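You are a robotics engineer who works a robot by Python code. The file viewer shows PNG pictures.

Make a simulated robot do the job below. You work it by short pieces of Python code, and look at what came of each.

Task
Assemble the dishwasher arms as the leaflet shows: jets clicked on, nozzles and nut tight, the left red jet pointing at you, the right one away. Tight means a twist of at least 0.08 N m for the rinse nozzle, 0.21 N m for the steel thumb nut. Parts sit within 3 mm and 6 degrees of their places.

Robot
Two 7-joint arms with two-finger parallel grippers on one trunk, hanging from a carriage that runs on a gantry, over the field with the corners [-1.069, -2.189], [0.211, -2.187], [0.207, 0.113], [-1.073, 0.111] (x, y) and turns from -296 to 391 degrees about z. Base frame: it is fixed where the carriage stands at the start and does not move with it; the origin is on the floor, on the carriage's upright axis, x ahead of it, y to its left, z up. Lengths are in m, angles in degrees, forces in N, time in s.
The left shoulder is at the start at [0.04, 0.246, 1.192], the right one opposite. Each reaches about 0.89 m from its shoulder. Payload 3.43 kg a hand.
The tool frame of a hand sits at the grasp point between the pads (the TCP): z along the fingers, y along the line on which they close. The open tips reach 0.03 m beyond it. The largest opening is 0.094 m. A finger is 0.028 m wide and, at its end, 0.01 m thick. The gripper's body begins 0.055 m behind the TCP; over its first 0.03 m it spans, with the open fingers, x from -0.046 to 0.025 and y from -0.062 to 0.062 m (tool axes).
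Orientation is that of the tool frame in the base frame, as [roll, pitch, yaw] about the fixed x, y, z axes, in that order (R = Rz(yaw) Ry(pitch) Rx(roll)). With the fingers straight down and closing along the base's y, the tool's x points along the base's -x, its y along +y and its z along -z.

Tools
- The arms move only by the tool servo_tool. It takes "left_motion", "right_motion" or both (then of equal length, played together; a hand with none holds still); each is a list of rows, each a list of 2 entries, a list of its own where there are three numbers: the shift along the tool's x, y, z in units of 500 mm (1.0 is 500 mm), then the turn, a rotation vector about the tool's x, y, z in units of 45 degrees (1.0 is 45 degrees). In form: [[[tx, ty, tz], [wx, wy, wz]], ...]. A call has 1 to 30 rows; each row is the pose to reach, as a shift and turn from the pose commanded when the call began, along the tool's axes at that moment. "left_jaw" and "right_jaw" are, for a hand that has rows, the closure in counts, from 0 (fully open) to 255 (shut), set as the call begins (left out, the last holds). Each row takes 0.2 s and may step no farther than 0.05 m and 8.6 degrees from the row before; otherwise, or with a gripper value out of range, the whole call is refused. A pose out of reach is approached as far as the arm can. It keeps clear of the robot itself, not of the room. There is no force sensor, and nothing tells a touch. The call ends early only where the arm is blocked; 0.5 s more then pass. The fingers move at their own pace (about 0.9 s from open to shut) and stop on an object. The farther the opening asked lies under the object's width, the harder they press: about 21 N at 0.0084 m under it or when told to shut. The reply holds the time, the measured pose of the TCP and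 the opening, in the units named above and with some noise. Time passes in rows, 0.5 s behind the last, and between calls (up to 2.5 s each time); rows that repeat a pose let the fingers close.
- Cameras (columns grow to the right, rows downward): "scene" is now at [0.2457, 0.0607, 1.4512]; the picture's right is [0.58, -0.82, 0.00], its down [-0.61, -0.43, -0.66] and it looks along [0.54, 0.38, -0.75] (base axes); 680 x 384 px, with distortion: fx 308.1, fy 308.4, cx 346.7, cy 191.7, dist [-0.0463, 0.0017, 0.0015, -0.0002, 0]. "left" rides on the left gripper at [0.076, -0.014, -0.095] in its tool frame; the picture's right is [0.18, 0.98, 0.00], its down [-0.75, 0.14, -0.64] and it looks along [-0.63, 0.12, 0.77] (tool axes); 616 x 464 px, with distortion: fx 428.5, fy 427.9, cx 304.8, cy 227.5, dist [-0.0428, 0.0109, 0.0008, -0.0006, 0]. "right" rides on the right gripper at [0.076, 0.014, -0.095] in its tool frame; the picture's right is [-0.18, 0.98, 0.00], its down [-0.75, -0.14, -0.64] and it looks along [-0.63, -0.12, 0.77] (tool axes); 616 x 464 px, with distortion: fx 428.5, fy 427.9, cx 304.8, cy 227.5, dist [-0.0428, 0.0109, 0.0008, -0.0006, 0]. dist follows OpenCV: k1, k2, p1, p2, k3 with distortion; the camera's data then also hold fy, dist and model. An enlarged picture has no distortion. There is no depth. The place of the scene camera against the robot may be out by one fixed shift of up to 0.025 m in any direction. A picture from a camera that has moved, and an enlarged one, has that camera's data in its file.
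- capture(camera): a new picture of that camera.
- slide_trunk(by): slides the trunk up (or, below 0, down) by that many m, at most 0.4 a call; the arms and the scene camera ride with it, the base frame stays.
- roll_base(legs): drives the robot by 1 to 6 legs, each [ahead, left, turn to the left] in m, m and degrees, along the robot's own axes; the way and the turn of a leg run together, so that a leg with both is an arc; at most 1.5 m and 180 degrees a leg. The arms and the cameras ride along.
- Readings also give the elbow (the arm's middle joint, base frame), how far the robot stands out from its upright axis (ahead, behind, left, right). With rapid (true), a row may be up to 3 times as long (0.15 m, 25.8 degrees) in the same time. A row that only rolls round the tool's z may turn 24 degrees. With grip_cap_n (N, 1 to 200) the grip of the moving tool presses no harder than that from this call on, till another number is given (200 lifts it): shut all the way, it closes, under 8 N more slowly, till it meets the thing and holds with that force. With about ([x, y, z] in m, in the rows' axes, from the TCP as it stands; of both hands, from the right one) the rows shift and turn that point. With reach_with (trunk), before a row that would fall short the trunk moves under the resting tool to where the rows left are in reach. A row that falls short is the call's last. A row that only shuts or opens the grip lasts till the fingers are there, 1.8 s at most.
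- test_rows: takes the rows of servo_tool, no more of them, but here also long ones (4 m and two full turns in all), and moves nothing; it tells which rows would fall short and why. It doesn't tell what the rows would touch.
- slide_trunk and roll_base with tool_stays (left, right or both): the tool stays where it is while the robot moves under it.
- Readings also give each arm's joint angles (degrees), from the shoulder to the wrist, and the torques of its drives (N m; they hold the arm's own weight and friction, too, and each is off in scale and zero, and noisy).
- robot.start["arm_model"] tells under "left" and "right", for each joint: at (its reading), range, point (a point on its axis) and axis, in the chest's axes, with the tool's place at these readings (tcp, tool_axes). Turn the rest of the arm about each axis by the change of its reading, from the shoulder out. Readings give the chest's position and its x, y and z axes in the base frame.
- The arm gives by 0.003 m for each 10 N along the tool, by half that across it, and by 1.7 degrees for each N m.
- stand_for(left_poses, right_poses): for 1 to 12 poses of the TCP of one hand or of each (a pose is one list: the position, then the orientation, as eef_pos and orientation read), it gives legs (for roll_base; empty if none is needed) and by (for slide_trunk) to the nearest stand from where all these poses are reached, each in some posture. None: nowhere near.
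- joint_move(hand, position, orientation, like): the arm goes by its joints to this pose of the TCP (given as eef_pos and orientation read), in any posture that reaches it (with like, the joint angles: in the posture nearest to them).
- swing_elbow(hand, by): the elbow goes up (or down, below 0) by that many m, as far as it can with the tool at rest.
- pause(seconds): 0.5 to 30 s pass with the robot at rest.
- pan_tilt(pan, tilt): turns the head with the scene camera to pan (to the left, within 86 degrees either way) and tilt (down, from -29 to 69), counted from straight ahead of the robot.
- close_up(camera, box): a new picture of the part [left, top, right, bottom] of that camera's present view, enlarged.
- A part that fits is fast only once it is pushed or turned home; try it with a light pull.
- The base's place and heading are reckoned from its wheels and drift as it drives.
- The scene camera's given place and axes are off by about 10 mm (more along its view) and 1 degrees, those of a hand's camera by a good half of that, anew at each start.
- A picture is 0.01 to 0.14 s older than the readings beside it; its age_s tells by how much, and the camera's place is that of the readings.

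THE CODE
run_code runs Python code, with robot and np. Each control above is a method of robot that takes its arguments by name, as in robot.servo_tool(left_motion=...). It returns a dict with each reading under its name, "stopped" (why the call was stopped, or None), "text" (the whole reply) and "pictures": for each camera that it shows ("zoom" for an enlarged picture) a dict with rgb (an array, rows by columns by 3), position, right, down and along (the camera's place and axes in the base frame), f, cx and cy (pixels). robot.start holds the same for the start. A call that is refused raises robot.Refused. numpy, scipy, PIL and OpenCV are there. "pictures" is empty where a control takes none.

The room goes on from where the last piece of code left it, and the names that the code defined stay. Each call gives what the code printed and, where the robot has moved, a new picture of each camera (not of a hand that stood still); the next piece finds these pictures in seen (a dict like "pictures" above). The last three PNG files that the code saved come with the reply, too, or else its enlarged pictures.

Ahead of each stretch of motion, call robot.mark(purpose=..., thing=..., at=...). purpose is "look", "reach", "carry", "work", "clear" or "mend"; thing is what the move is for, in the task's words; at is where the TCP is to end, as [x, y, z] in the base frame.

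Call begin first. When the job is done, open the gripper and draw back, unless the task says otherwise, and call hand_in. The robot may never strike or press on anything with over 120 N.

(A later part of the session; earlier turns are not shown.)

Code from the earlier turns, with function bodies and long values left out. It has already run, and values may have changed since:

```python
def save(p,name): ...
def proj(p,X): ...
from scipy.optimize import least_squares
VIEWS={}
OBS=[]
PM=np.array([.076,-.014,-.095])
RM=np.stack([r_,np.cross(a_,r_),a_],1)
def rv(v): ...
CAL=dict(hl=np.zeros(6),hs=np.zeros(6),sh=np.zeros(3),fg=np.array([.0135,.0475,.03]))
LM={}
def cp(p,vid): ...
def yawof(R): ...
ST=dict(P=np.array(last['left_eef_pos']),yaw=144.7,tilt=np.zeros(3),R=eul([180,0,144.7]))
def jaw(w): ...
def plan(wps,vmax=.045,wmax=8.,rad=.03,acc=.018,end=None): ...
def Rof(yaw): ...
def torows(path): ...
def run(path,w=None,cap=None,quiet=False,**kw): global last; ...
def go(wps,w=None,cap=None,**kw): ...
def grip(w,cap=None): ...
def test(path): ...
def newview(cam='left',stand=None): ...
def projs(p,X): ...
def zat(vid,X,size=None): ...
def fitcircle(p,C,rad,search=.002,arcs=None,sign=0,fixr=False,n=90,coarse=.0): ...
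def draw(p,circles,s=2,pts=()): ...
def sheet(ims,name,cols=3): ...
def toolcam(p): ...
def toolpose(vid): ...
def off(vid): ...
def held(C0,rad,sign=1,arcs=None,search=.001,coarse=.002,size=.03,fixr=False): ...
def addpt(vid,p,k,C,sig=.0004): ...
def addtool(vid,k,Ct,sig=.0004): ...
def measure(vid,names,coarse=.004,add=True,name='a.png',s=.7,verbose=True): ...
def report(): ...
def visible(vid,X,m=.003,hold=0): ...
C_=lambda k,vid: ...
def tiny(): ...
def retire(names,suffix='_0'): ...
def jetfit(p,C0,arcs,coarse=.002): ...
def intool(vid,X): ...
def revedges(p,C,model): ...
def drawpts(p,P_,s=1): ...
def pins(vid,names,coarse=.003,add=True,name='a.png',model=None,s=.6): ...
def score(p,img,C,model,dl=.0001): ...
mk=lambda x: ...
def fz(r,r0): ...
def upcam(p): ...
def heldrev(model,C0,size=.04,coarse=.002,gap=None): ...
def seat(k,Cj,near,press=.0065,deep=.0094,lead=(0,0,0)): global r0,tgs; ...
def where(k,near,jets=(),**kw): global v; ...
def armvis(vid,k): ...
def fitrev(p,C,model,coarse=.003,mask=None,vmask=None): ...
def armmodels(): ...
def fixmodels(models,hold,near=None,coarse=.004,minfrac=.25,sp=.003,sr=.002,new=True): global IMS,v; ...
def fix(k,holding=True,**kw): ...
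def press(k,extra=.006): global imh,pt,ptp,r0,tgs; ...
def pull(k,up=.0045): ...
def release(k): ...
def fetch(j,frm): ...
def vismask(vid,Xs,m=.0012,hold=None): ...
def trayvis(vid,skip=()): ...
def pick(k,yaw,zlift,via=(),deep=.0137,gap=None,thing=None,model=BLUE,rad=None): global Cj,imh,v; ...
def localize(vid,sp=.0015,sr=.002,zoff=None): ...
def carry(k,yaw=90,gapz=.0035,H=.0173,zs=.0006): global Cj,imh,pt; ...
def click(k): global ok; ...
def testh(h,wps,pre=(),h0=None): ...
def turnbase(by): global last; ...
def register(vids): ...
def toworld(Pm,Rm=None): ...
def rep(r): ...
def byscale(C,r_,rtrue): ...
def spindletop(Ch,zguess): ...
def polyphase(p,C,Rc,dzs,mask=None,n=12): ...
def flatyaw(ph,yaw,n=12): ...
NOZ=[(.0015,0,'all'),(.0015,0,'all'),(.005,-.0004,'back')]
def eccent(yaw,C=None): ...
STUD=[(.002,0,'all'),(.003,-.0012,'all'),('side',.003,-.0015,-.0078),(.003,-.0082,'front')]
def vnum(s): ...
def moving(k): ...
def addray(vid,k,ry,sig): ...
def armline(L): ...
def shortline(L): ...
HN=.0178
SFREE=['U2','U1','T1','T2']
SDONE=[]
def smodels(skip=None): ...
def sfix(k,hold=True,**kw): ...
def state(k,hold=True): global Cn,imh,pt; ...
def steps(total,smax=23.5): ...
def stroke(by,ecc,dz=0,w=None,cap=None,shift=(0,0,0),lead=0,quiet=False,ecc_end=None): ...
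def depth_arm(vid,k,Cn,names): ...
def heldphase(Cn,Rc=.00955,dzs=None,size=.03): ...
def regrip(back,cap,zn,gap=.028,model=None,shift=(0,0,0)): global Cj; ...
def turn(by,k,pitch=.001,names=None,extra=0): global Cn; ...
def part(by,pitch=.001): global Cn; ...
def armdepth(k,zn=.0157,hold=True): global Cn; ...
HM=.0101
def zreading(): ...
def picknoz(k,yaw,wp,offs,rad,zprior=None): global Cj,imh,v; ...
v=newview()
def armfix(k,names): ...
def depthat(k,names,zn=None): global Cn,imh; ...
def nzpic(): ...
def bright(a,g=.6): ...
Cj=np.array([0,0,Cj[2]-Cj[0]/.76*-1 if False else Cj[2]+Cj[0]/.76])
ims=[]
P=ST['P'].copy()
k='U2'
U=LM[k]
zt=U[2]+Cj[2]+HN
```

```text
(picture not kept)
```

```python
y0=235.
path=[((ST['P'][0],ST['P'][1],.97),ST['yaw']),((.69,.42,1.01),(ST['yaw']+y0)/2),((U[0],U[1],1.02),y0),((U[0],U[1],zt),y0)]+[((U[0],U[1],zt-.005),y0-a) for a in steps(345)]
t=robot.test_rows(left_motion=torows(path))['text'];print(t)
assert 'every row' in t
offs=np.array([-.0018,-.0018,.003])
tg=np.array([U[0],U[1],zt+.0055])-eccent(y0)-offs
robot.mark(purpose='carry',thing='rinse nozzle',at=[float(a) for a in tg])
P=ST['P'].copy()
path=plan([((P[0],P[1],.97),ST['yaw']+5),((.68,.42,1.015),140.),((tg[0],tg[1],1.02),y0),(tg,y0)],rad=[.05,.08,.03],end=.007,wmax=14)
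print(len(path))
r=run(path,rapid=True)
fixmodels(smodels(k),(Cj[0],Cj[2]+.004,Cj[2]+HN,.0095),near=LM[k],minfrac=.6)
o=off(v);print('stud in tool',intool(v,LM[k])*1000)
Cn,imh=heldrev(NOZ,Cj)
p=zat(v,LM[k]+[0,0,.002],.04);X,_=revedges(p,LM[k],STUD);save(drawpts(p,LM[k]+X,1.5),'a.png');sheet(IMS+[imh[::2,::2]],'b.png',3)
```

```text
every row is in reach
18
t 314.7 cmd [0.6097 0.6439 0.9805] 235.0 err mm [-1.   2.1  1.6] deg [-0.1  0.1 -0.1] gap 0.0173 q [ 53. 142. -80. 112. -66.  21. 156.] tq7 -0.06 
loc l103 ['JP1', 'ST', 'MU1'] res [1.7 0.9 1.9] n mm [-1.9 -2.3 -1. ] sd [0.43 0.46 0.77]
tip off mm [-2.01 -1.13  1.34] deg [-0.11 -0.61 -0.  ]
stud in tool [ 0.4801 -0.3905 36.6278]
held [ 0.    0.08 14.99] q 4.45
at 315 s; pictures: scene, left, a.png, b.png
```

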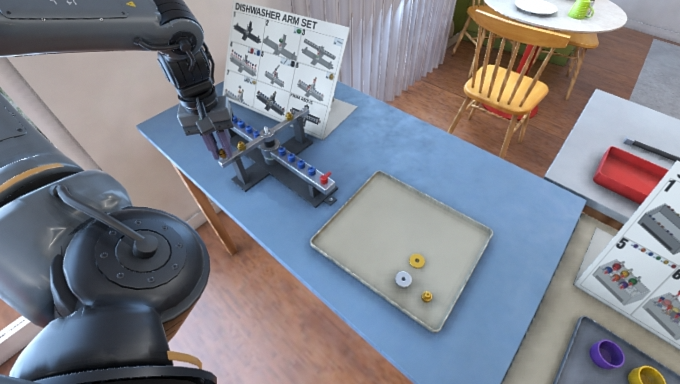

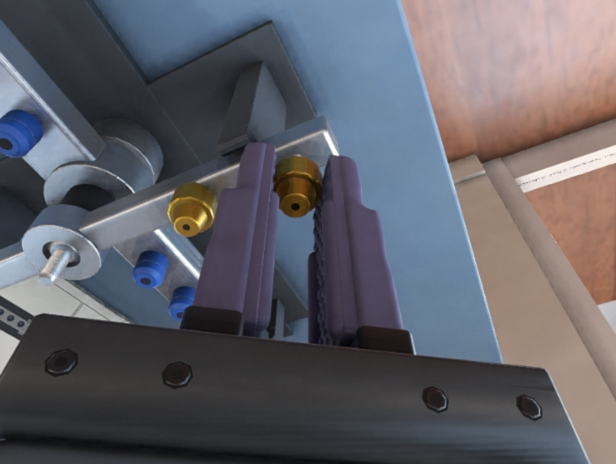

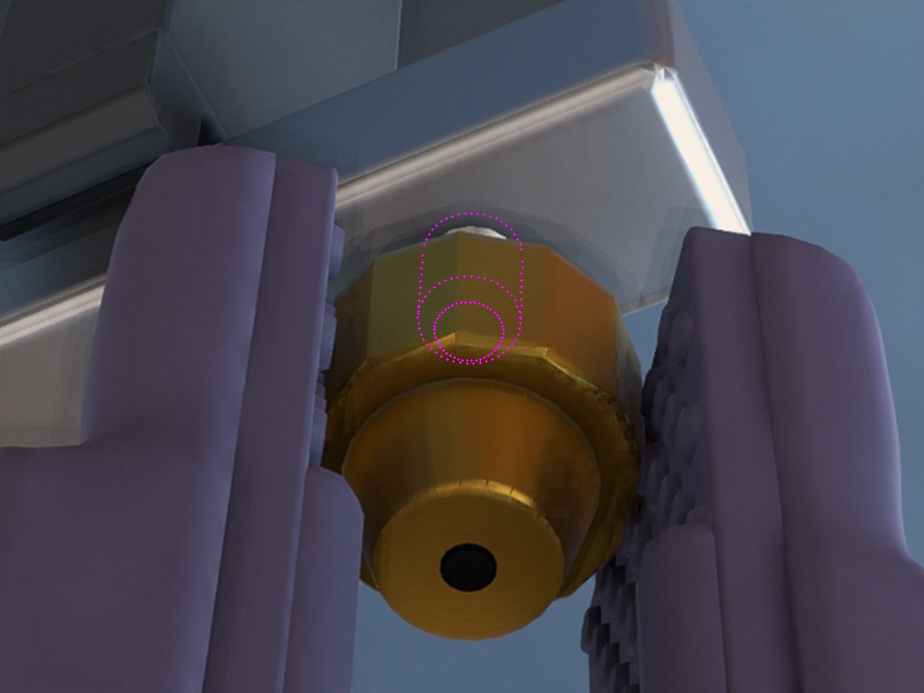

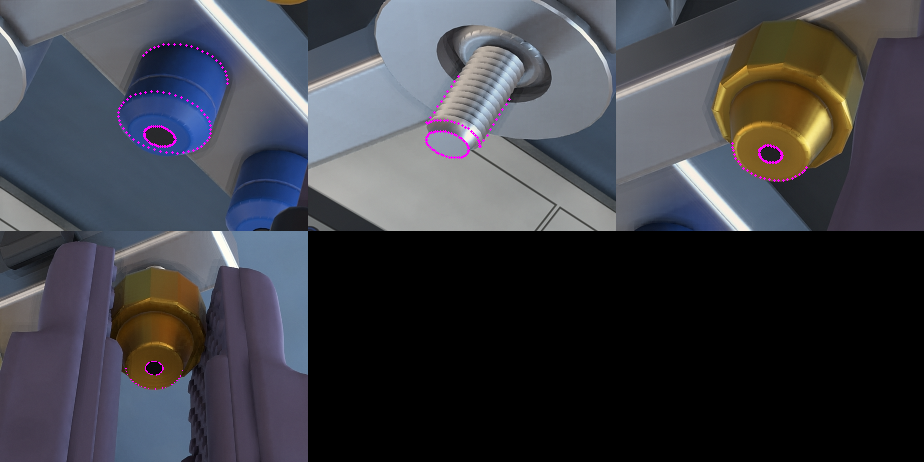

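```python
armfix(k,['MU1','ST']);armfix(k,['JP1','ST']);armfix(k,['MU1']);tiny()
```

```text
loc l103 ['ST', 'MU1'] res [1.1 1.1] n mm [-1.4 -3.5  1.1] sd [0.42 0.76 0.93]
['MU1', 'ST'] [-1.15 -0.61 38.34]
loc l103 ['JP1', 'ST'] res [0.5 0.4] n mm [ 1.9 -0.8 -1. ] sd [1.12 0.57 0.71]
['JP1', 'ST'] [ 3.06  0.63 36.19]
loc l103 ['MU1'] res [0.] n mm [ 0.1 -1.6 -0.9] sd [1.6  1.48 2.27]
['MU1'] [ 1.07 -0.31 36.14]
at 315 s; pictures: z.png
```

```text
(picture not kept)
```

```python
print(zreading()*1000)
a0=armfix(k,['MU1','ST']);b0=intool(v,LM[k])
d=ST['R']@np.array([-.0009,-.0005,.0028]);P0=ST['P'].copy()
r=run([(P0+d*[.8,.8,.5],y0),(P0+d,y0)])
fixmodels(smodels(k),(Cj[0],Cj[2]+.004,Cj[2]+HN,.0095),near=LM[k],minfrac=.6)
a1=armfix(k,['MU1','ST']);b1=intool(v,LM[k]);print('moved',(a1-a0)*1000,(b1-b0)*1000);print(zreading()*1000);tiny()
```

```text
[1.5806 0.8316]
loc l103 ['ST', 'MU1'] res [1.1 1.1] n mm [-1.4 -3.5  1.1] sd [0.42 0.76 0.93]
['MU1', 'ST'] [-1.15 -0.61 38.34]
t 315.3 cmd [0.6106 0.6443 0.9777] 235.0 err mm [-0.2  1.2  2. ] deg [-0.1  0.1 -0.1] gap 0.0173 q [ 53. 142. -81. 112. -65.  20. 156.] tq7 0.01 
loc l104 ['JP1', 'ST', 'MU1'] res [1.6 0.8 1.9] n mm [-2.9 -0.8 -0.2] sd [0.42 0.45 0.74]
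loc l104 ['ST', 'MU1'] res [1.1 1. ] n mm [-2.5 -2.   1.9] sd [0.41 0.76 0.93]
['MU1', 'ST'] [-0.96 -0.26 36.17]
moved [ 0.1901  0.3573 -2.173 ] [ 0.1649  0.3466 -2.1243]
[1.4244 1.2316]
at 315 s; pictures: scene, z.png
```

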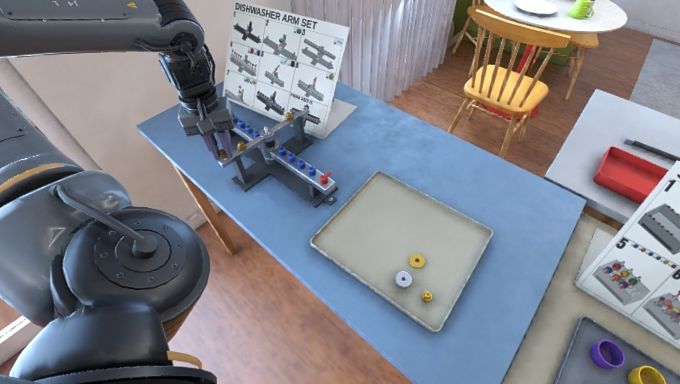

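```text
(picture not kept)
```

```python
d=ST['R']@np.array([-.0004,-.0001,.0071]);P0=ST['P'].copy()
r=run([(P0+d*[1,1,.2],y0),(P0+d*[1,1,.5],y0),(P0+d*[1,1,.8],y0),(P0+d,y0)])
depthat(k,['MU1','ST']);print(zreading()*1000);sheet(IMS+[imh[::2,::2]],'b.png',4)
```

```text
t 316.3 cmd [0.6109 0.6446 0.9706] 235.0 err mm [-1.5  1.2  1.7] deg [-0.1  0.1 -0.1] gap 0.0172 q [ 54. 141. -82. 112. -65.  20. 156.] tq7 -0.13 
held [-0.14  0.1  14.99] q 3.58
all: [-0.99 -0.57 28.98]
loc l105 ['ST', 'MU1'] res [1.6 1.5] n mm [-3.9 -4.9  2.6] sd [0.45 1.04 1.28]
l105 [-3.0933 -0.747  30.8138] nozzle z 18.83 depth 5.82 dy 1.29
[2.3456 0.9316]
at 316 s; pictures: scene, left, b.png
```

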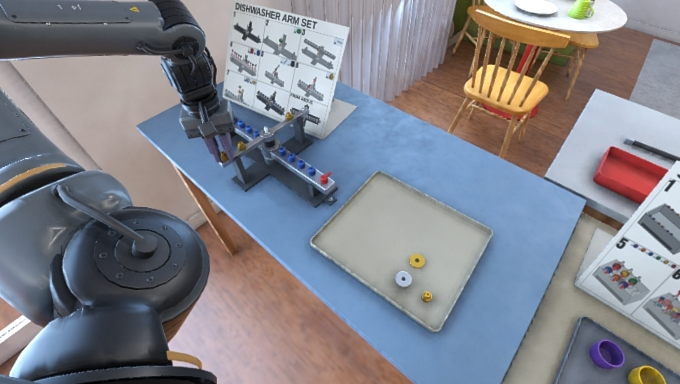

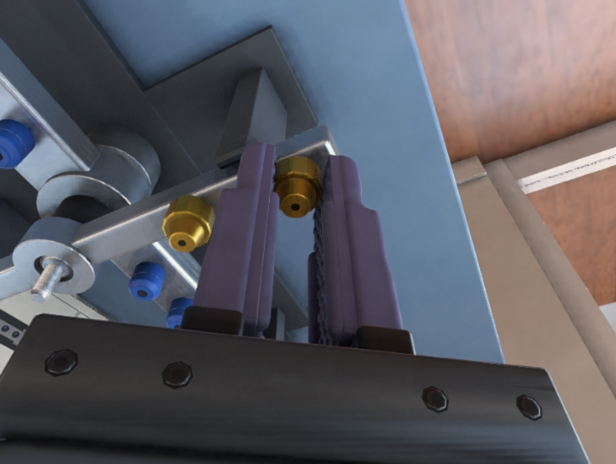

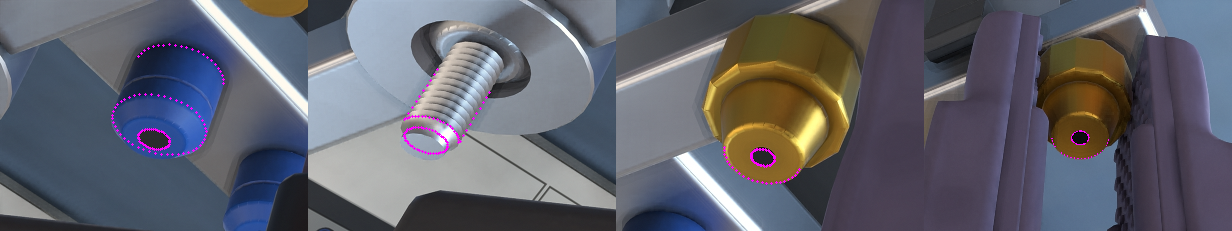

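```python
def raypt(vid,name,z):
    """point of the tool frame at height z on the ray to a measured feature"""
    o_=[o for o in OBS if o[0]==vid and o[1]==name][0];Rc=RM@rv(CAL['hl'][3:]);c=PM+RM@CAL['hl'][:3];d=Rc@np.r_[o_[2],1]
    return c+d*(z-c[2])/d[2]
for vid,z in (('l103',.0370),('l104',.0348),('l105',.0280)):
    print(vid,np.round(raypt(vid,'MU1',z-HM)*1000,2),np.round(raypt(vid,'JP1',z+.0306)*1000,2))
tiny()
```

```text
l103 [-27.08 -38.74  26.9 ] [-110.4   -70.22   67.6 ]
l104 [-26.89 -38.34  24.7 ] [-110.12  -69.69   65.4 ]
l105 [-27.35 -38.57  17.9 ] [-110.79  -69.6    58.6 ]
at 316 s; pictures: z.png
```

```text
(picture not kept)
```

```python
robot.mark(purpose='work',thing='rinse nozzle',at=[float(a) for a in ST['P']-[0,0,.003]])
r=stroke(-330,Cj*[1,0,1],dz=-.0009-.0005)
depthat(k,['MU1','ST']);print(zreading()*1000);sheet(IMS+[imh[::2,::2]],'b.png',4)
```

```text
t 319.7 cmd [0.6109 0.6446 0.9692] -95.0 err mm [-1.8  0.5  2.9] deg [0.2 0.1 0.2] gap 0.0169 q [   2.  147.  -89.  116.   -3.   30. -152.] tq7 0.02 
held [-0.06  0.1  14.99] q 3.45
all: [ 0.14 -0.7  28.4 ]
loc l106 ['MU1'] res [0.] n mm [-1.  -0.4 -0.7] sd [0.94 1.8  2.34]
l106 [ 2.6602  0.0049 25.8099] nozzle z 11.45 depth 3.44 dy -0.31
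[2.3232 2.1316]
at 320 s; pictures: scene, left, b.png
```

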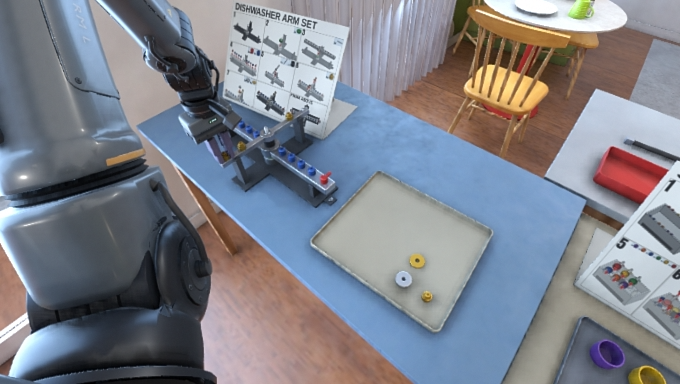

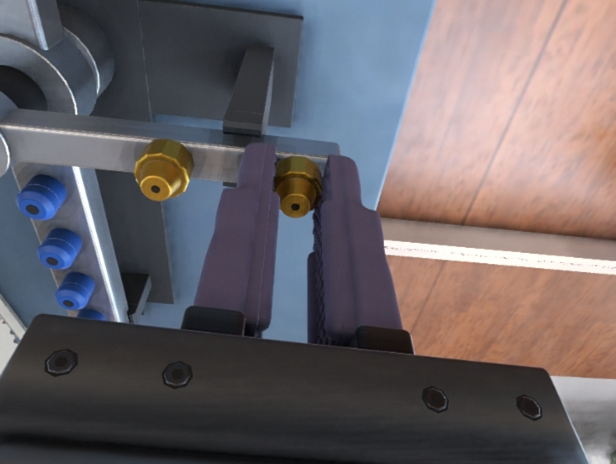

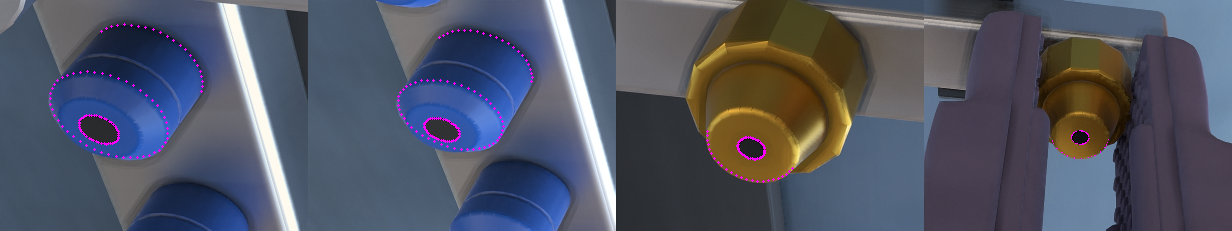

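```python
def relh(vid,nb,k,Cn):
    Tt,Rt_=toolpose(vid);up=Rt_.T@[0,0,1.];dirw=Rt_.T@(LM[nb[1:]]-LM[k]);Ld=np.linalg.norm(dirw);dirw/=Ld;nrm=np.cross(up,dirw)
    zs=np.linspace(.005,.03,2501);Ps=np.array([raypt(vid,nb,z) for z in (zs[0],zs[-1])]);P=Ps[0]+(Ps[1]-Ps[0])*np.linspace(0,1,len(zs))[:,None]
    D=P-Cn;h=-(D@up);i=np.abs(D@nrm).argmin();j=np.abs(np.sqrt((D**2).sum(1)-h**2)-.047).argmin()
    print('above the seated neighbour: by plane %.2f, by distance %.2f mm'%(h[i]*1000,h[j]*1000));return h[i],h[j]
relh(v,'MU1',k,Cn);tiny()
```

```text
above the seated neighbour: by plane 3.25, by distance 0.93 mm
at 320 s; pictures: z.png
```

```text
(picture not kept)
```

```python
regrip(330,200,.0148,shift=(0,0,.0006))
Cj=np.array([0,0,Cj[2]+Cj[0]/.76]);print(Cj);assert .012<Cj[2]<.0175
r=stroke(-330,Cj*[1,0,1],dz=-.0009)
depthat(k,['MU1']);relh(v,'MU1',k,Cn);print(zreading()*1000);save(bright(nzpic()),'a.png')
```

```text
held [ 0.9  -0.54 14.8 ] q 3.99
t 325.0 cmd [0.6109 0.6438 0.9698] 235.0 err mm [-0.8  0.8  3.1] deg [0.3 0.1 0.3] gap 0.0179 q [ 54. 141. -82. 112. -65.  19. 157.] tq7 -0.07 
held [ 0.66  0.06 14.8 ] q 3.8
[0.     0.     0.0157]
t 328.4 cmd [0.6109 0.6438 0.9689] -95.0 err mm [-1.1  0.6  2. ] deg [ 0.4  0.1 -0.1] gap 0.0178 q [   2.  147.  -88.  116.   -4.   30. -152.] tq7 -0.04 
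held [-0.1   0.14 15.67] q 3.45
all: [ 0.4  -0.58 27.36]
loc l107 ['MU1'] res [0.] n mm [-1.5  0.3 -0.3] sd [0.95 1.8  2.32]
l107 [ 2.1187 -0.0815 25.5606] nozzle z 12.76 depth 5.00 dy -0.11
above the seated neighbour: by plane 2.08, by distance -0.39 mm
[1.9824 1.2316]
at 328 s; pictures: scene, a.png
```

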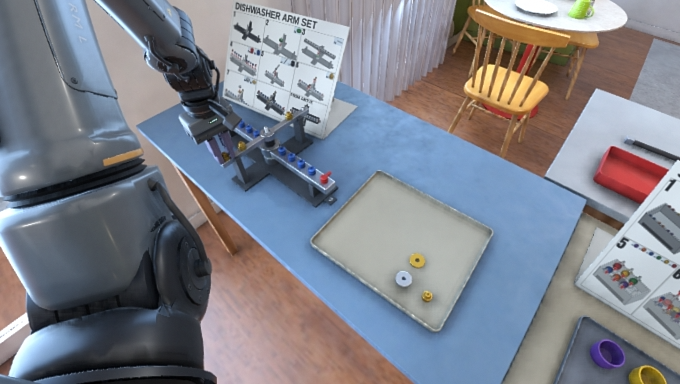

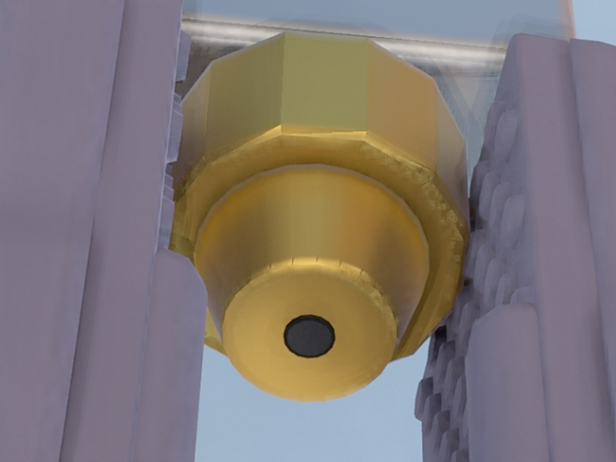

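```python
regrip(330,200,.0155,shift=(0,0,0))
Cj=np.array([0,0,Cj[2]+Cj[0]/.76]);print(Cj);assert .012<Cj[2]<.018
i0=nzpic()
r=stroke(-330,Cj*[1,0,1],dz=-.0009)
i1=nzpic()
depthat(k,['MU1']);relh(v,'MU1',k,Cn);print(zreading()*1000);sheet([bright(i0),bright(i1)],'a.png')
```

```text
held [ 1.34  0.34 15.5 ] q 4.03
t 333.7 cmd [0.6101 0.6432 0.9689] 235.0 err mm [0.9 1.2 3.4] deg [0.2 0.1 0.1] gap 0.0177 q [ 54. 141. -82. 112. -64.  19. 156.] tq7 -0.07 
held [ 0.98  0.02 15.5 ] q 3.88
[0.     0.     0.0168]
t 337.1 cmd [0.6101 0.6432 0.968 ] -95.0 err mm [-1.8  1.8  2.9] deg [ 0.2 -0.1 -0.1] gap 0.0175 q [   3.  146.  -89.  116.   -4.   30. -152.] tq7 -0.05 
held [-0.1   0.14 16.79] q 3.41
all: [ 0.31 -0.68 27.75]
loc l108 ['MU1'] res [0.] n mm [-1.8  0.6 -0.2] sd [0.96 1.79 2.33]
l108 [ 2.5744 -0.1958 25.85  ] nozzle z 13.25 depth 5.20 dy -0.06
above the seated neighbour: by plane 1.17, by distance -1.63 mm
[3.0293 2.1316]
at 337 s; pictures: scene, a.png
```

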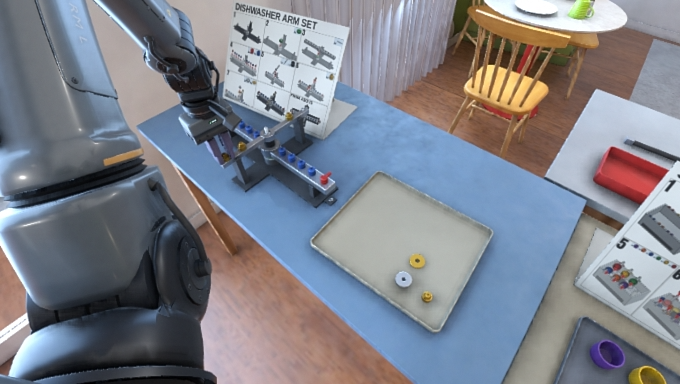

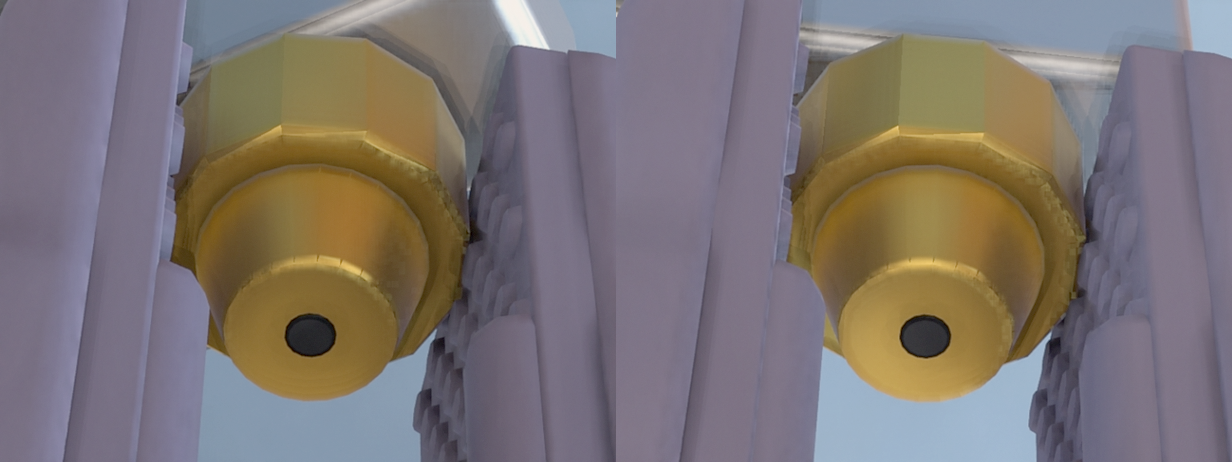

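```python
regrip(330,200,.016,shift=(0,0,-.0007))
Cj=np.array([0,0,Cj[2]+Cj[0]/.76]);print(Cj);assert .012<Cj[2]<.018
i0=nzpic()
r=stroke(-225,Cj*[1,0,1],dz=-.0003)
i1=nzpic();Cn,_=heldrev(NOZ,Cj,coarse=.004)
sheet([bright(i0),bright(i1)],'a.png')
```

```text
held [-0.86 -0.3  16.  ] q 3.53
t 342.6 cmd [0.6107 0.6436 0.9673] 235.0 err mm [-0.4  0.5  3.9] deg [0.1 0.2 0.3] gap 0.0166 q [ 54. 141. -82. 112. -65.  19. 156.] tq7 -0.01 
held [-1.14  0.18 16.  ] q 3.73
[0.     0.     0.0145]
t 345.3 cmd [0.6107 0.6436 0.967 ] 10.0 err mm [-1.8  0.3  2.3] deg [ 0.2 -0.1 -0.1] gap 0.0175 q [ 21. 145. -86. 116. -27.  28. -56.] tq7 0.01 
held [-2.22  0.14 14.5 ] q 3.69
at 345 s; pictures: scene, left, a.png
```

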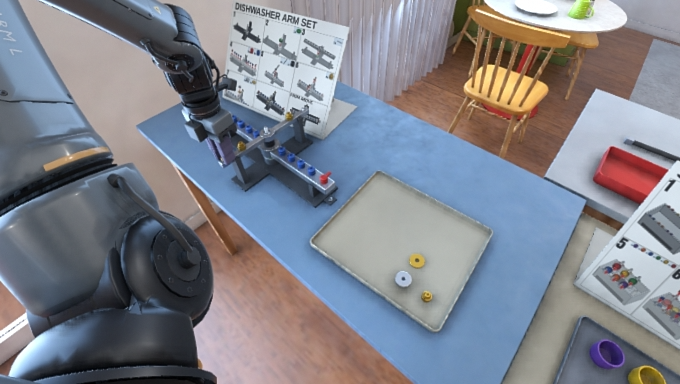

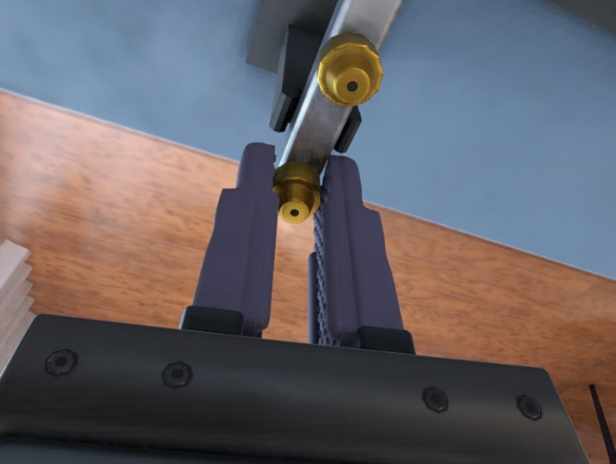

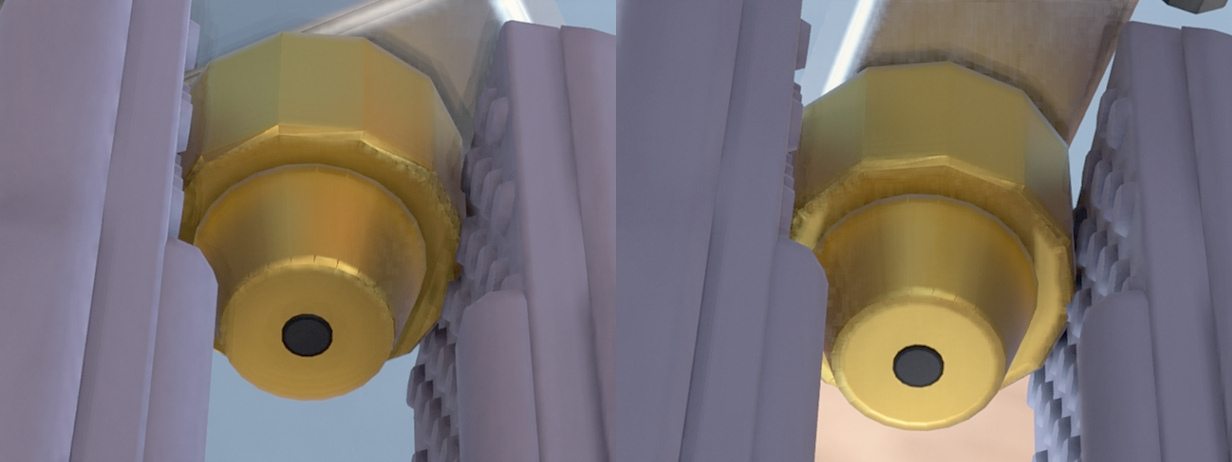

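```python
ims=[]
for by,dz in ((23,.001),(30,.0004)):
    r=stroke(-by,np.zeros(3),dz=dz);ims.append(bright(nzpic()));heldrev(NOZ,Cj,coarse=.004)
sheet(ims,'a.png')
```

```text
t 346.1 cmd [0.6107 0.6436 0.968 ] -13.0 err mm [-0.8  1.3  1.6] deg [ 0.2 -0.3  0.3] gap 0.0179 q [ 17. 146. -86. 116. -22.  28. -77.] tq7 -0.19 
held [-1.58  0.1  14.5 ] q 3.75
t 347.1 cmd [0.6107 0.6436 0.9684] -43.0 err mm [-0.6  1.7  1.6] deg [ 0.  -0.   0.1] gap 0.017 q [  12.  146.  -87.  116.  -16.   30. -104.] tq7 -0.23 
held [-1.22 -0.02 14.5 ] q 3.75
at 347 s; pictures: scene, left, a.png
```

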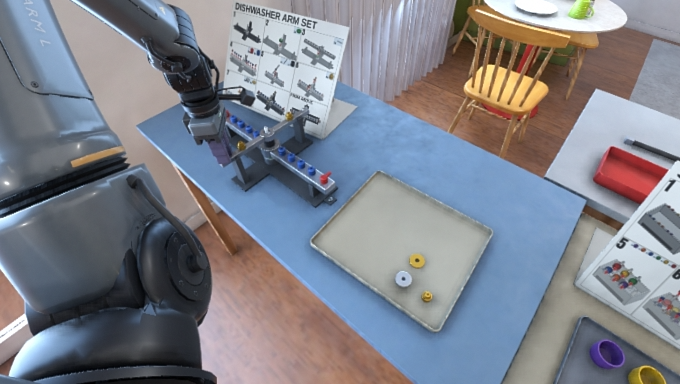

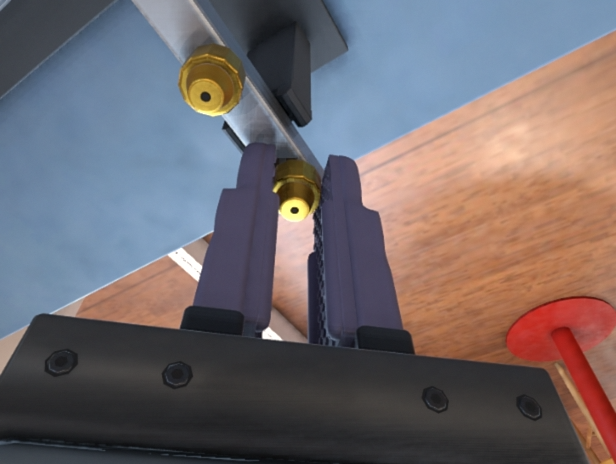

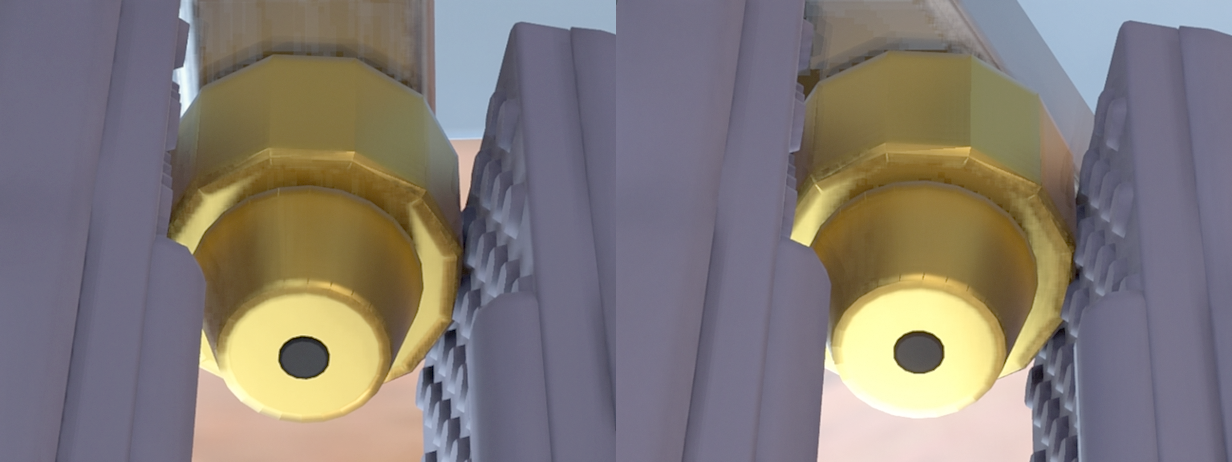

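```python
SFREE.remove('U2');SDONE.append('U2');LM['MU2']=LM['U2']+[0,0,HM]
P=ST['P'].copy();X=LM['N4']
t=robot.test_rows(left_motion=torows([((P[0],P[1],1.02),ST['yaw']),((.64,.4,1.02),20.),((X[0],X[1]+.045,1.0),70.),((X[0],X[1],.965),80.),((X[0],X[1],.874),80.)]))['text'];print(t);assert 'every row' in t
robot.mark(purpose='clear',thing='rinse nozzle',at=[float(ST['P'][0]),float(ST['P'][1]),1.02])
grip(.032)
picknoz('N4',80.,[((P[0],P[1],1.015),ST['yaw']),((X[0]-.003,X[1]+.045,1.0),70.)],np.array([-.0004,.0014,.0022]),[.02,.06,.045])
```

```text
every row is in reach
t 347.6 cmd [0.6107 0.6436 0.9684] -43.0 err mm [0.2 0.  3.8] deg [ 0.  -0.   0.1] gap 0.0322 q [  12.  146.  -87.  116.  -16.   30. -104.] tq7 -0.08 
t 351.8 cmd [0.6775 0.1266 0.8743] 80.0 err mm [ 1.6 -0.2  0.8] deg [ 0.2 -0.1 -0. ] gap 0.0322 q [-54. 138.  30. 125. -49.   5.  94.] tq7 -0.14 
z readings [1.9506 0.0376]
loc l109 ['W', 'N4'] res [0.2 0.3] n mm [-0.3 -1.5 -0.4] sd [0.29 0.27 0.24]
tip off mm [ 0.16 -0.26  1.75] deg [ 0.07 -0.2  -0.17]
top in tool [ 1.559  -0.7924 14.8529] phase 3.5 1.2936003043977071 yaw 78.66875823775007
t 352.7 cmd [0.6771 0.128  0.8743] 78.7 err mm [-0.4  0.8  1. ] deg [ 0.2 -0.1  0.3] gap 0.0175 q [-53. 138.  30. 125. -49.   4.  94.] tq7 -0.05 
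held [-0.18  0.1  14.85] q 3.36
at 353 s; pictures: scene, left, a.png
```

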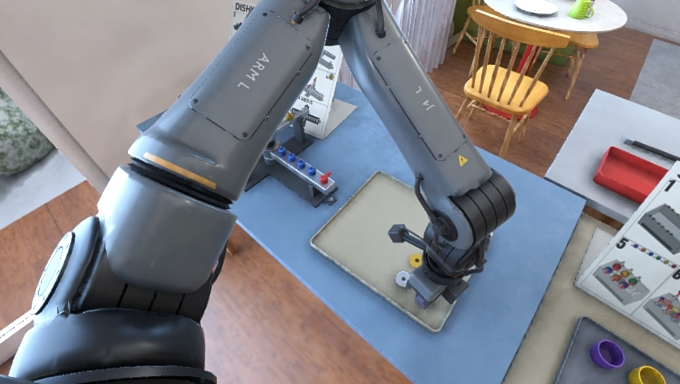

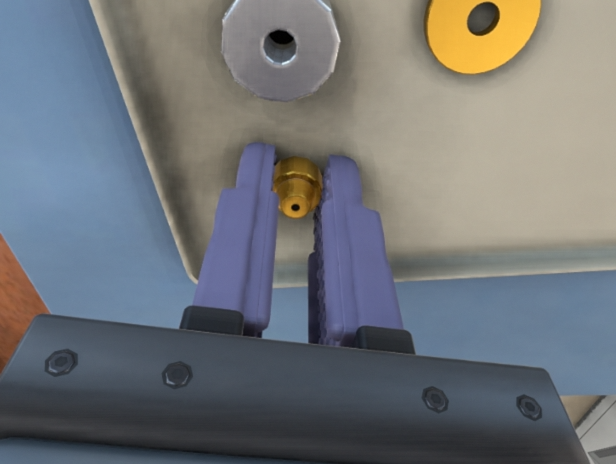

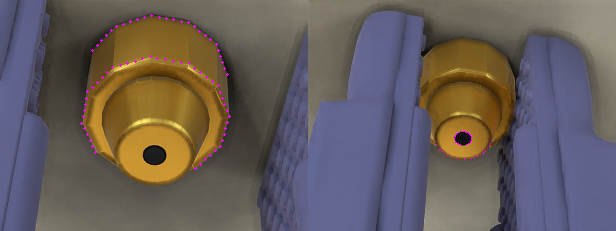

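```python
v=newview();measure(v,['W'],name=None,verbose=False);localize(v)
p=zat(v,LM['NUT'],.05);save(p['rgb'],'a.png');pnut=p;vnut=v
vs=newview('scene');Tt,Rt_=toolpose(v)
pz=zat(vs,Tt+Rt_@[.06,-.013,-.11],.22)
pts=[Tt+Rt_@[x,-.013,-z] for x in (0.08,.10,.12,.14) for z in np.arange(.06,.161,.004)]+[Tt+Rt_@[x,-.013,-z] for z in (0.08,.10,.12,.14) for x in np.arange(.06,.141,.004)]+[Tt+Rt_@[0,0,z] for z in np.arange(-.15,.03,.004)]
save(drawpts(pz,np.array(pts),1.5),'b.png')
```

```text
loc l110 ['W'] res [0.] n mm [-0.1 -0.7  0.1] sd [0.6  0.45 1.37]
at 353 s; pictures: a.png, b.png
```

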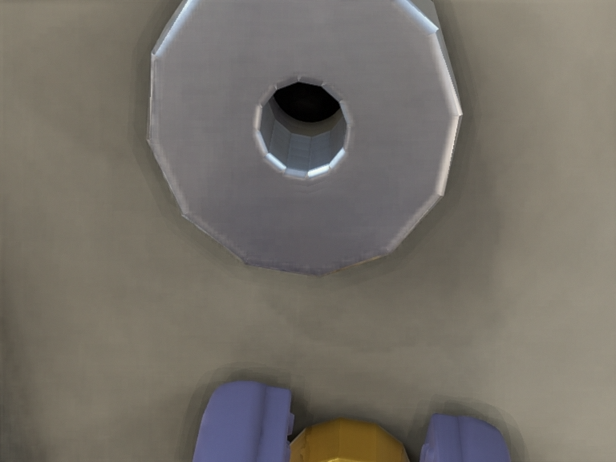

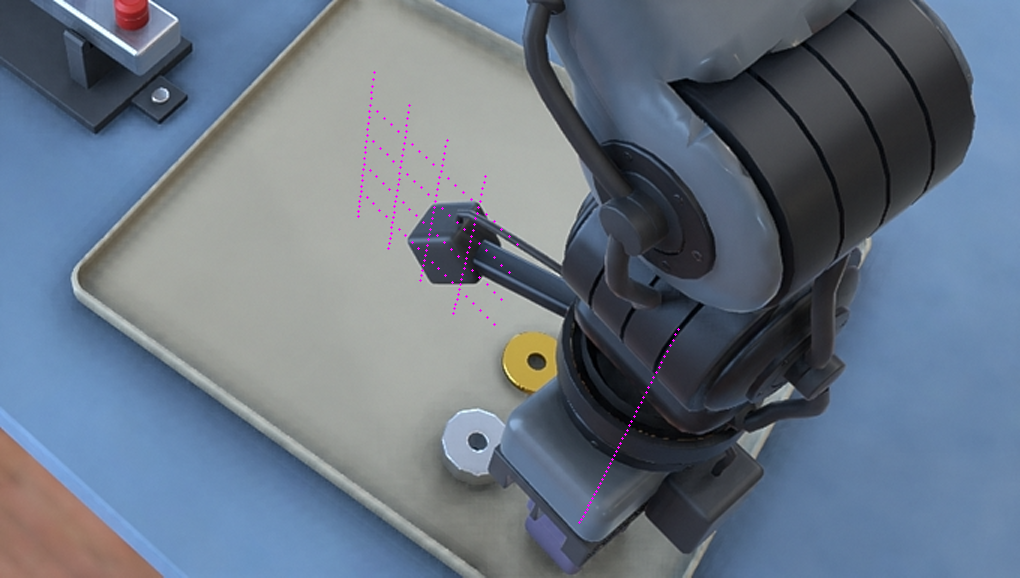

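```python
k='T2';U=LM[k];zt=U[2]+Cj[2]+HN
for y0,by in ((260,330),(245,330),(230,330),(215,330),(200,330),(185,330),(170,330)):
    path=[((ST['P'][0],ST['P'][1],.97),ST['yaw']),((.77,.38,1.01),(ST['yaw']+y0)/2),((U[0],U[1],1.02),y0),((U[0],U[1],zt),y0)]+[((U[0],U[1],zt-.005),y0-a) for a in steps(by)]
    print(y0);test(path)
tiny()
```

```text
260
every row is in reach
245
every row is in reach
230
every row is in reach
215
every row is in reach
200
every row is in reach
185
every row is in reach
170
every row is in reach
at 353 s; pictures: scene, z.png
```

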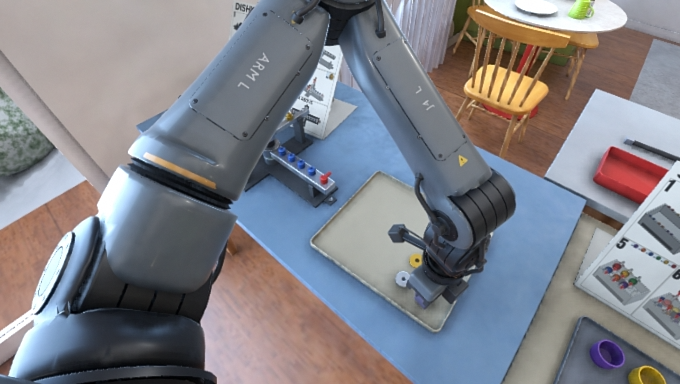

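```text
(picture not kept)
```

```python
y0=225.
offs=np.array([-.0015,-.001,.002])
tg=np.array([U[0],U[1],zt+.0065])-eccent(y0)-offs
robot.mark(purpose='carry',thing='rinse nozzle',at=[float(a) for a in tg])
P=ST['P'].copy()
path=plan([((P[0],P[1],.97),ST['yaw']+5),((.77,.38,1.015),150.),((tg[0],tg[1],1.02),y0),(tg,y0)],rad=[.05,.1,.03],end=.007,wmax=14)
print(len(path));t=robot.test_rows(left_motion=torows(path))['text'];print(t);assert 'every row' in t
r=run(path,rapid=True)
fixmodels(smodels(k),(Cj[0],Cj[2]+.004,Cj[2]+HN,.0095),near=LM[k],minfrac=.6)
o=off(v);print('stud in tool',intool(v,LM[k])*1000,zreading()*1000)
Cn,imh=heldrev(NOZ,Cj)
p=zat(v,LM[k]+[0,0,.002],.04);X,_=revedges(p,LM[k],STUD);save(drawpts(p,LM[k]+X,1.5),'a.png');sheet(IMS+[imh[::2,::2]],'b.png',3)
```

```text
19
every row is in reach
t 356.8 cmd [0.8533 0.6451 0.9823] 225.0 err mm [-0.2  2.3  1.8] deg [ 0.2 -0.1 -0. ] gap 0.0175 q [ -3. 112. -32.  61. -69.  35. 141.] tq7 -0.07 
loc l112 ['MT1'] res [0.] n mm [-1.6  0.4  0.1] sd [0.33 1.45 2.65]
tip off mm [-1.49  1.63  2.08] deg [ 0.25 -0.02 -0.01]
stud in tool [ 1.7193 -1.7803 39.2211] [1.7502 0.9533]
held [-0.12  0.08 14.85] q 4.35
at 357 s; pictures: scene, left, a.png, b.png
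```

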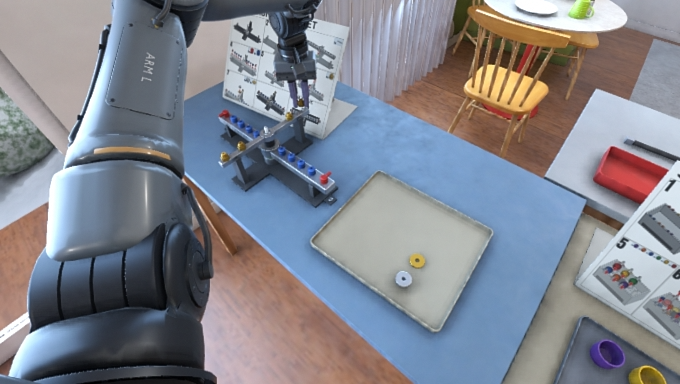

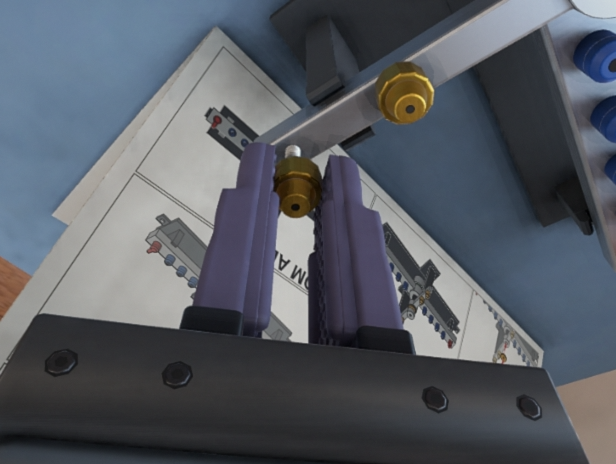

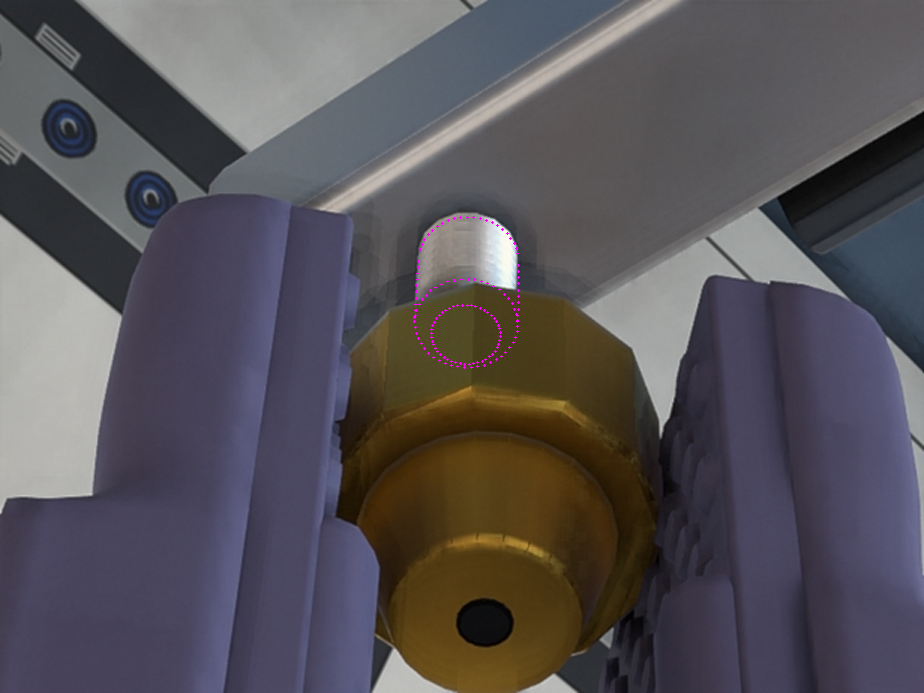

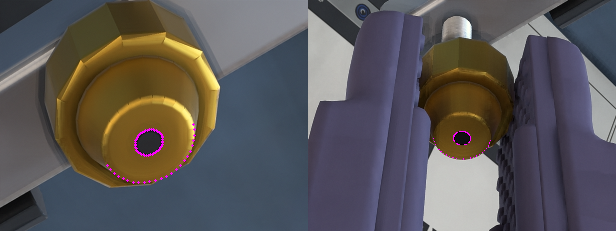

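```python
b0=intool(v,LM[k])
d=ST['R']@np.array([.0019,-.0019,.0047]);P0=ST['P'].copy()
r=run([(P0+d*[.8,.8,.4],y0),(P0+d*[1,1,.8],y0),(P0+d,y0)])
fixmodels(smodels(k),(Cj[0],Cj[2]+.004,Cj[2]+HN,.0095),near=LM[k],minfrac=.6)
b1=intool(v,LM[k]);print('stud in tool',b1*1000,'moved',(b1-b0)*1000,zreading()*1000)
print([ (z,np.round(raypt(v,'MT1',z-HM)*1000,2)) for z in (.034,.035)], np.round(raypt('l112','MT1',b0[2]-HM)*1000,2))
p=zat(v,LM[k]+[0,0,.002],.04);X,_=revedges(p,LM[k],STUD);save(drawpts(p,LM[k]+X,1.5),'a.png')
```

```text
t 357.7 cmd [0.8533 0.6424 0.9776] 225.0 err mm [-1.6  0.8  1.1] deg [ 0.2 -0.1 -0. ] gap 0.0175 q [ -2. 111. -32.  62. -69.  34. 141.] tq7 -0.05 
loc l113 ['MT1'] res [0.] n mm [-1.3 -0.3 -0.3] sd [0.34 1.53 2.6 ]
stud in tool [-1.3976  0.1581 35.3918] moved [-3.117   1.9385 -3.8294] [3.0083 0.2533]
[(0.034, array([32.82, 32.7 , 23.9 ])), (0.035, array([32.37, 33.06, 24.9 ]))] [35.28 31.27 29.12]
at 358 s; pictures: scene, left, a.png
```

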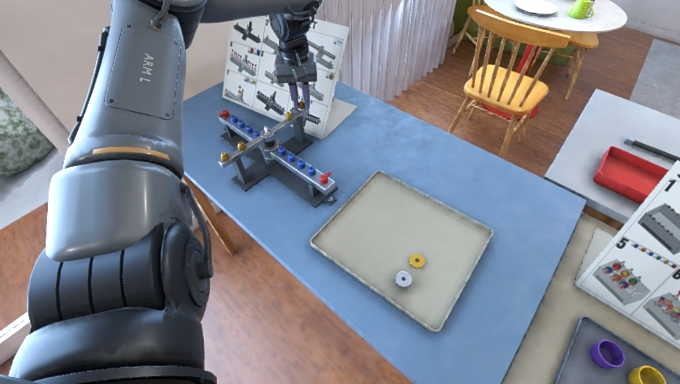

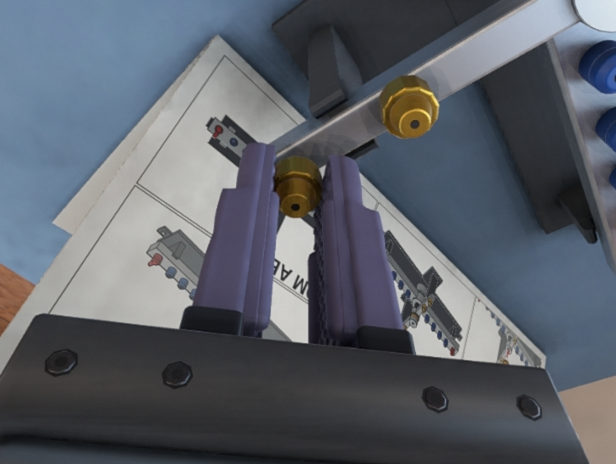

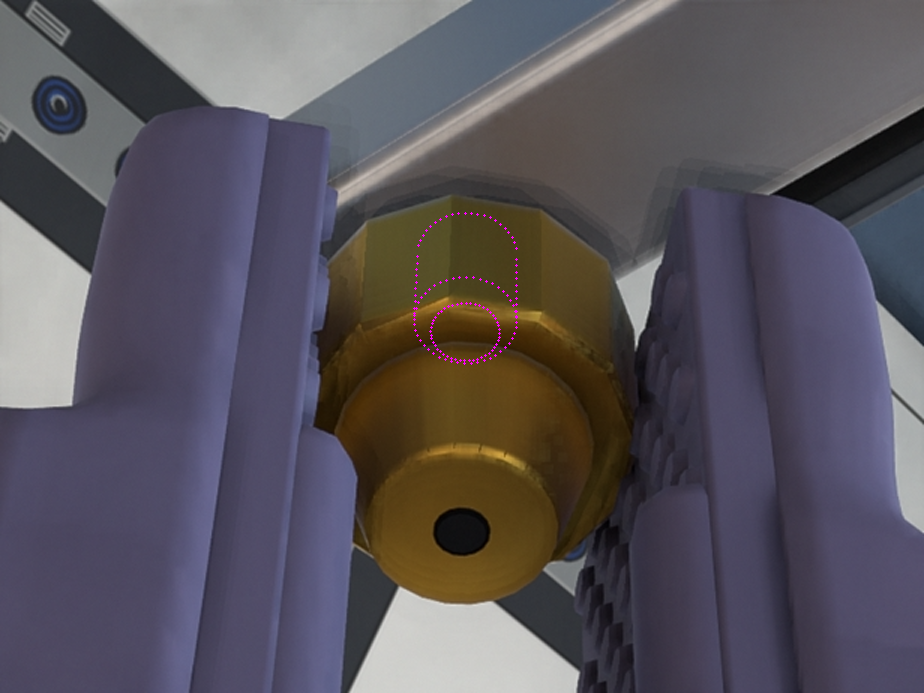

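```python
import cv2
def flowshift(va,vb,feats,win=21):
    """feats: (u,v,world z) in picture va; gives the shift of the scene in the tool frame"""
    pa=cp(VIEWS[va]['full'],va);ga=cv2.cvtColor(VIEWS[va]['full']['rgb'],cv2.COLOR_RGB2GRAY);gb=cv2.cvtColor(VIEWS[vb]['full']['rgb'],cv2.COLOR_RGB2GRAY)
    Tt,Rt_=toolpose(va);Xs=[];U0=[]
    for u_,v_,z in feats:
        s=least_squares(lambda x:proj(pa,np.r_[x,z])-[u_,v_],Tt[:2],x_scale=.01).x;Xs.append(np.r_[s,z]);U0.append([u_,v_])
    Xs=np.array(Xs);U0=np.array(U0,np.float32)
    g=np.array([proj(pa,X-(VIEWS[vb]['pos']-VIEWS[va]['pos'])) for X in Xs],np.float32)
    U1,st,er=cv2.calcOpticalFlowPyrLK(ga,gb,U0,g.copy(),winSize=(win,win),maxLevel=1,flags=cv2.OPTFLOW_USE_INITIAL_FLOW)
    f=lambda t:(np.array([proj(pa,X+Rt_@t) for X in Xs])-U1).ravel()
    s=least_squares(f,np.zeros(3),x_scale=.001,loss='soft_l1',f_scale=.3);print('shift',np.round(s.x*1000,2),'res',np.round(s.fun.reshape(-1,2),1).tolist());return s.x
flowshift('l112','l113',[(410,108,.9553),(218,28,.842),(54,214,.842),(273,18,.846),(543,224,.846),(311,101,.925),(590,48,.910),(601,112,.910),(571,190,.88)])
tiny()
```

```text
shift [-2.69  1.56 -4.96] res [[-0.1, 0.6], [0.1, -0.1], [-1.2, 0.1], [3.2, -1.9], [-0.3, -0.6], [0.1, -0.4], [-0.1, 0.4], [0.8, 0.2], [-0.6, -0.1]]
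at 358 s; pictures: z.png
```

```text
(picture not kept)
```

```python
d=ST['R']@np.array([-.0007,-.0003,.0071]);P0=ST['P'].copy()
r=run([(P0+d*[1,1,.2],y0),(P0+d*[1,1,.5],y0),(P0+d*[1,1,.8],y0),(P0+d,y0)])
depthat(k,['MT1']);print(zreading()*1000)
print([ (z,np.round(raypt(v,'MT1',z-HM)*1000,2)) for z in (.0275,.0285)])
flowshift('l113',v,[(414,123,.9553),(219,37,.842),(55,222,.842),(543,233,.846),(313,113,.925),(592,60,.910)])
save(bright(nzpic()),'a.png')
```

```text
t 358.8 cmd [0.854  0.6427 0.9705] 225.0 err mm [-0.6  2.   3. ] deg [ 0.2 -0.1 -0. ] gap 0.0169 q [ -2. 111. -32.  62. -69.  34. 141.] tq7 -0.02 
held [-0.38  0.1  14.85] q 3.3
all: [-0.51  0.36 27.67]
loc l114 ['MT1'] res [0.] n mm [-2.5  1.   0.5] sd [0.45 1.63 2.58]
l114 [-0.5055  0.3585 27.6669] nozzle z 15.02 depth 5.15 dy -0.24
[1.6433 2.1533]
[(0.0275, array([33.13, 33.32, 17.4 ])), (0.0285, array([32.66, 33.71, 18.4 ]))]
shift [ 0.53  0.35 -7.14] res [[-0.3, 0.3], [0.4, -0.1], [0.4, -0.2], [-0.0, -0.1], [-0.7, 0.1], [0.7, -0.3]]
at 359 s; pictures: scene, left, a.png
```

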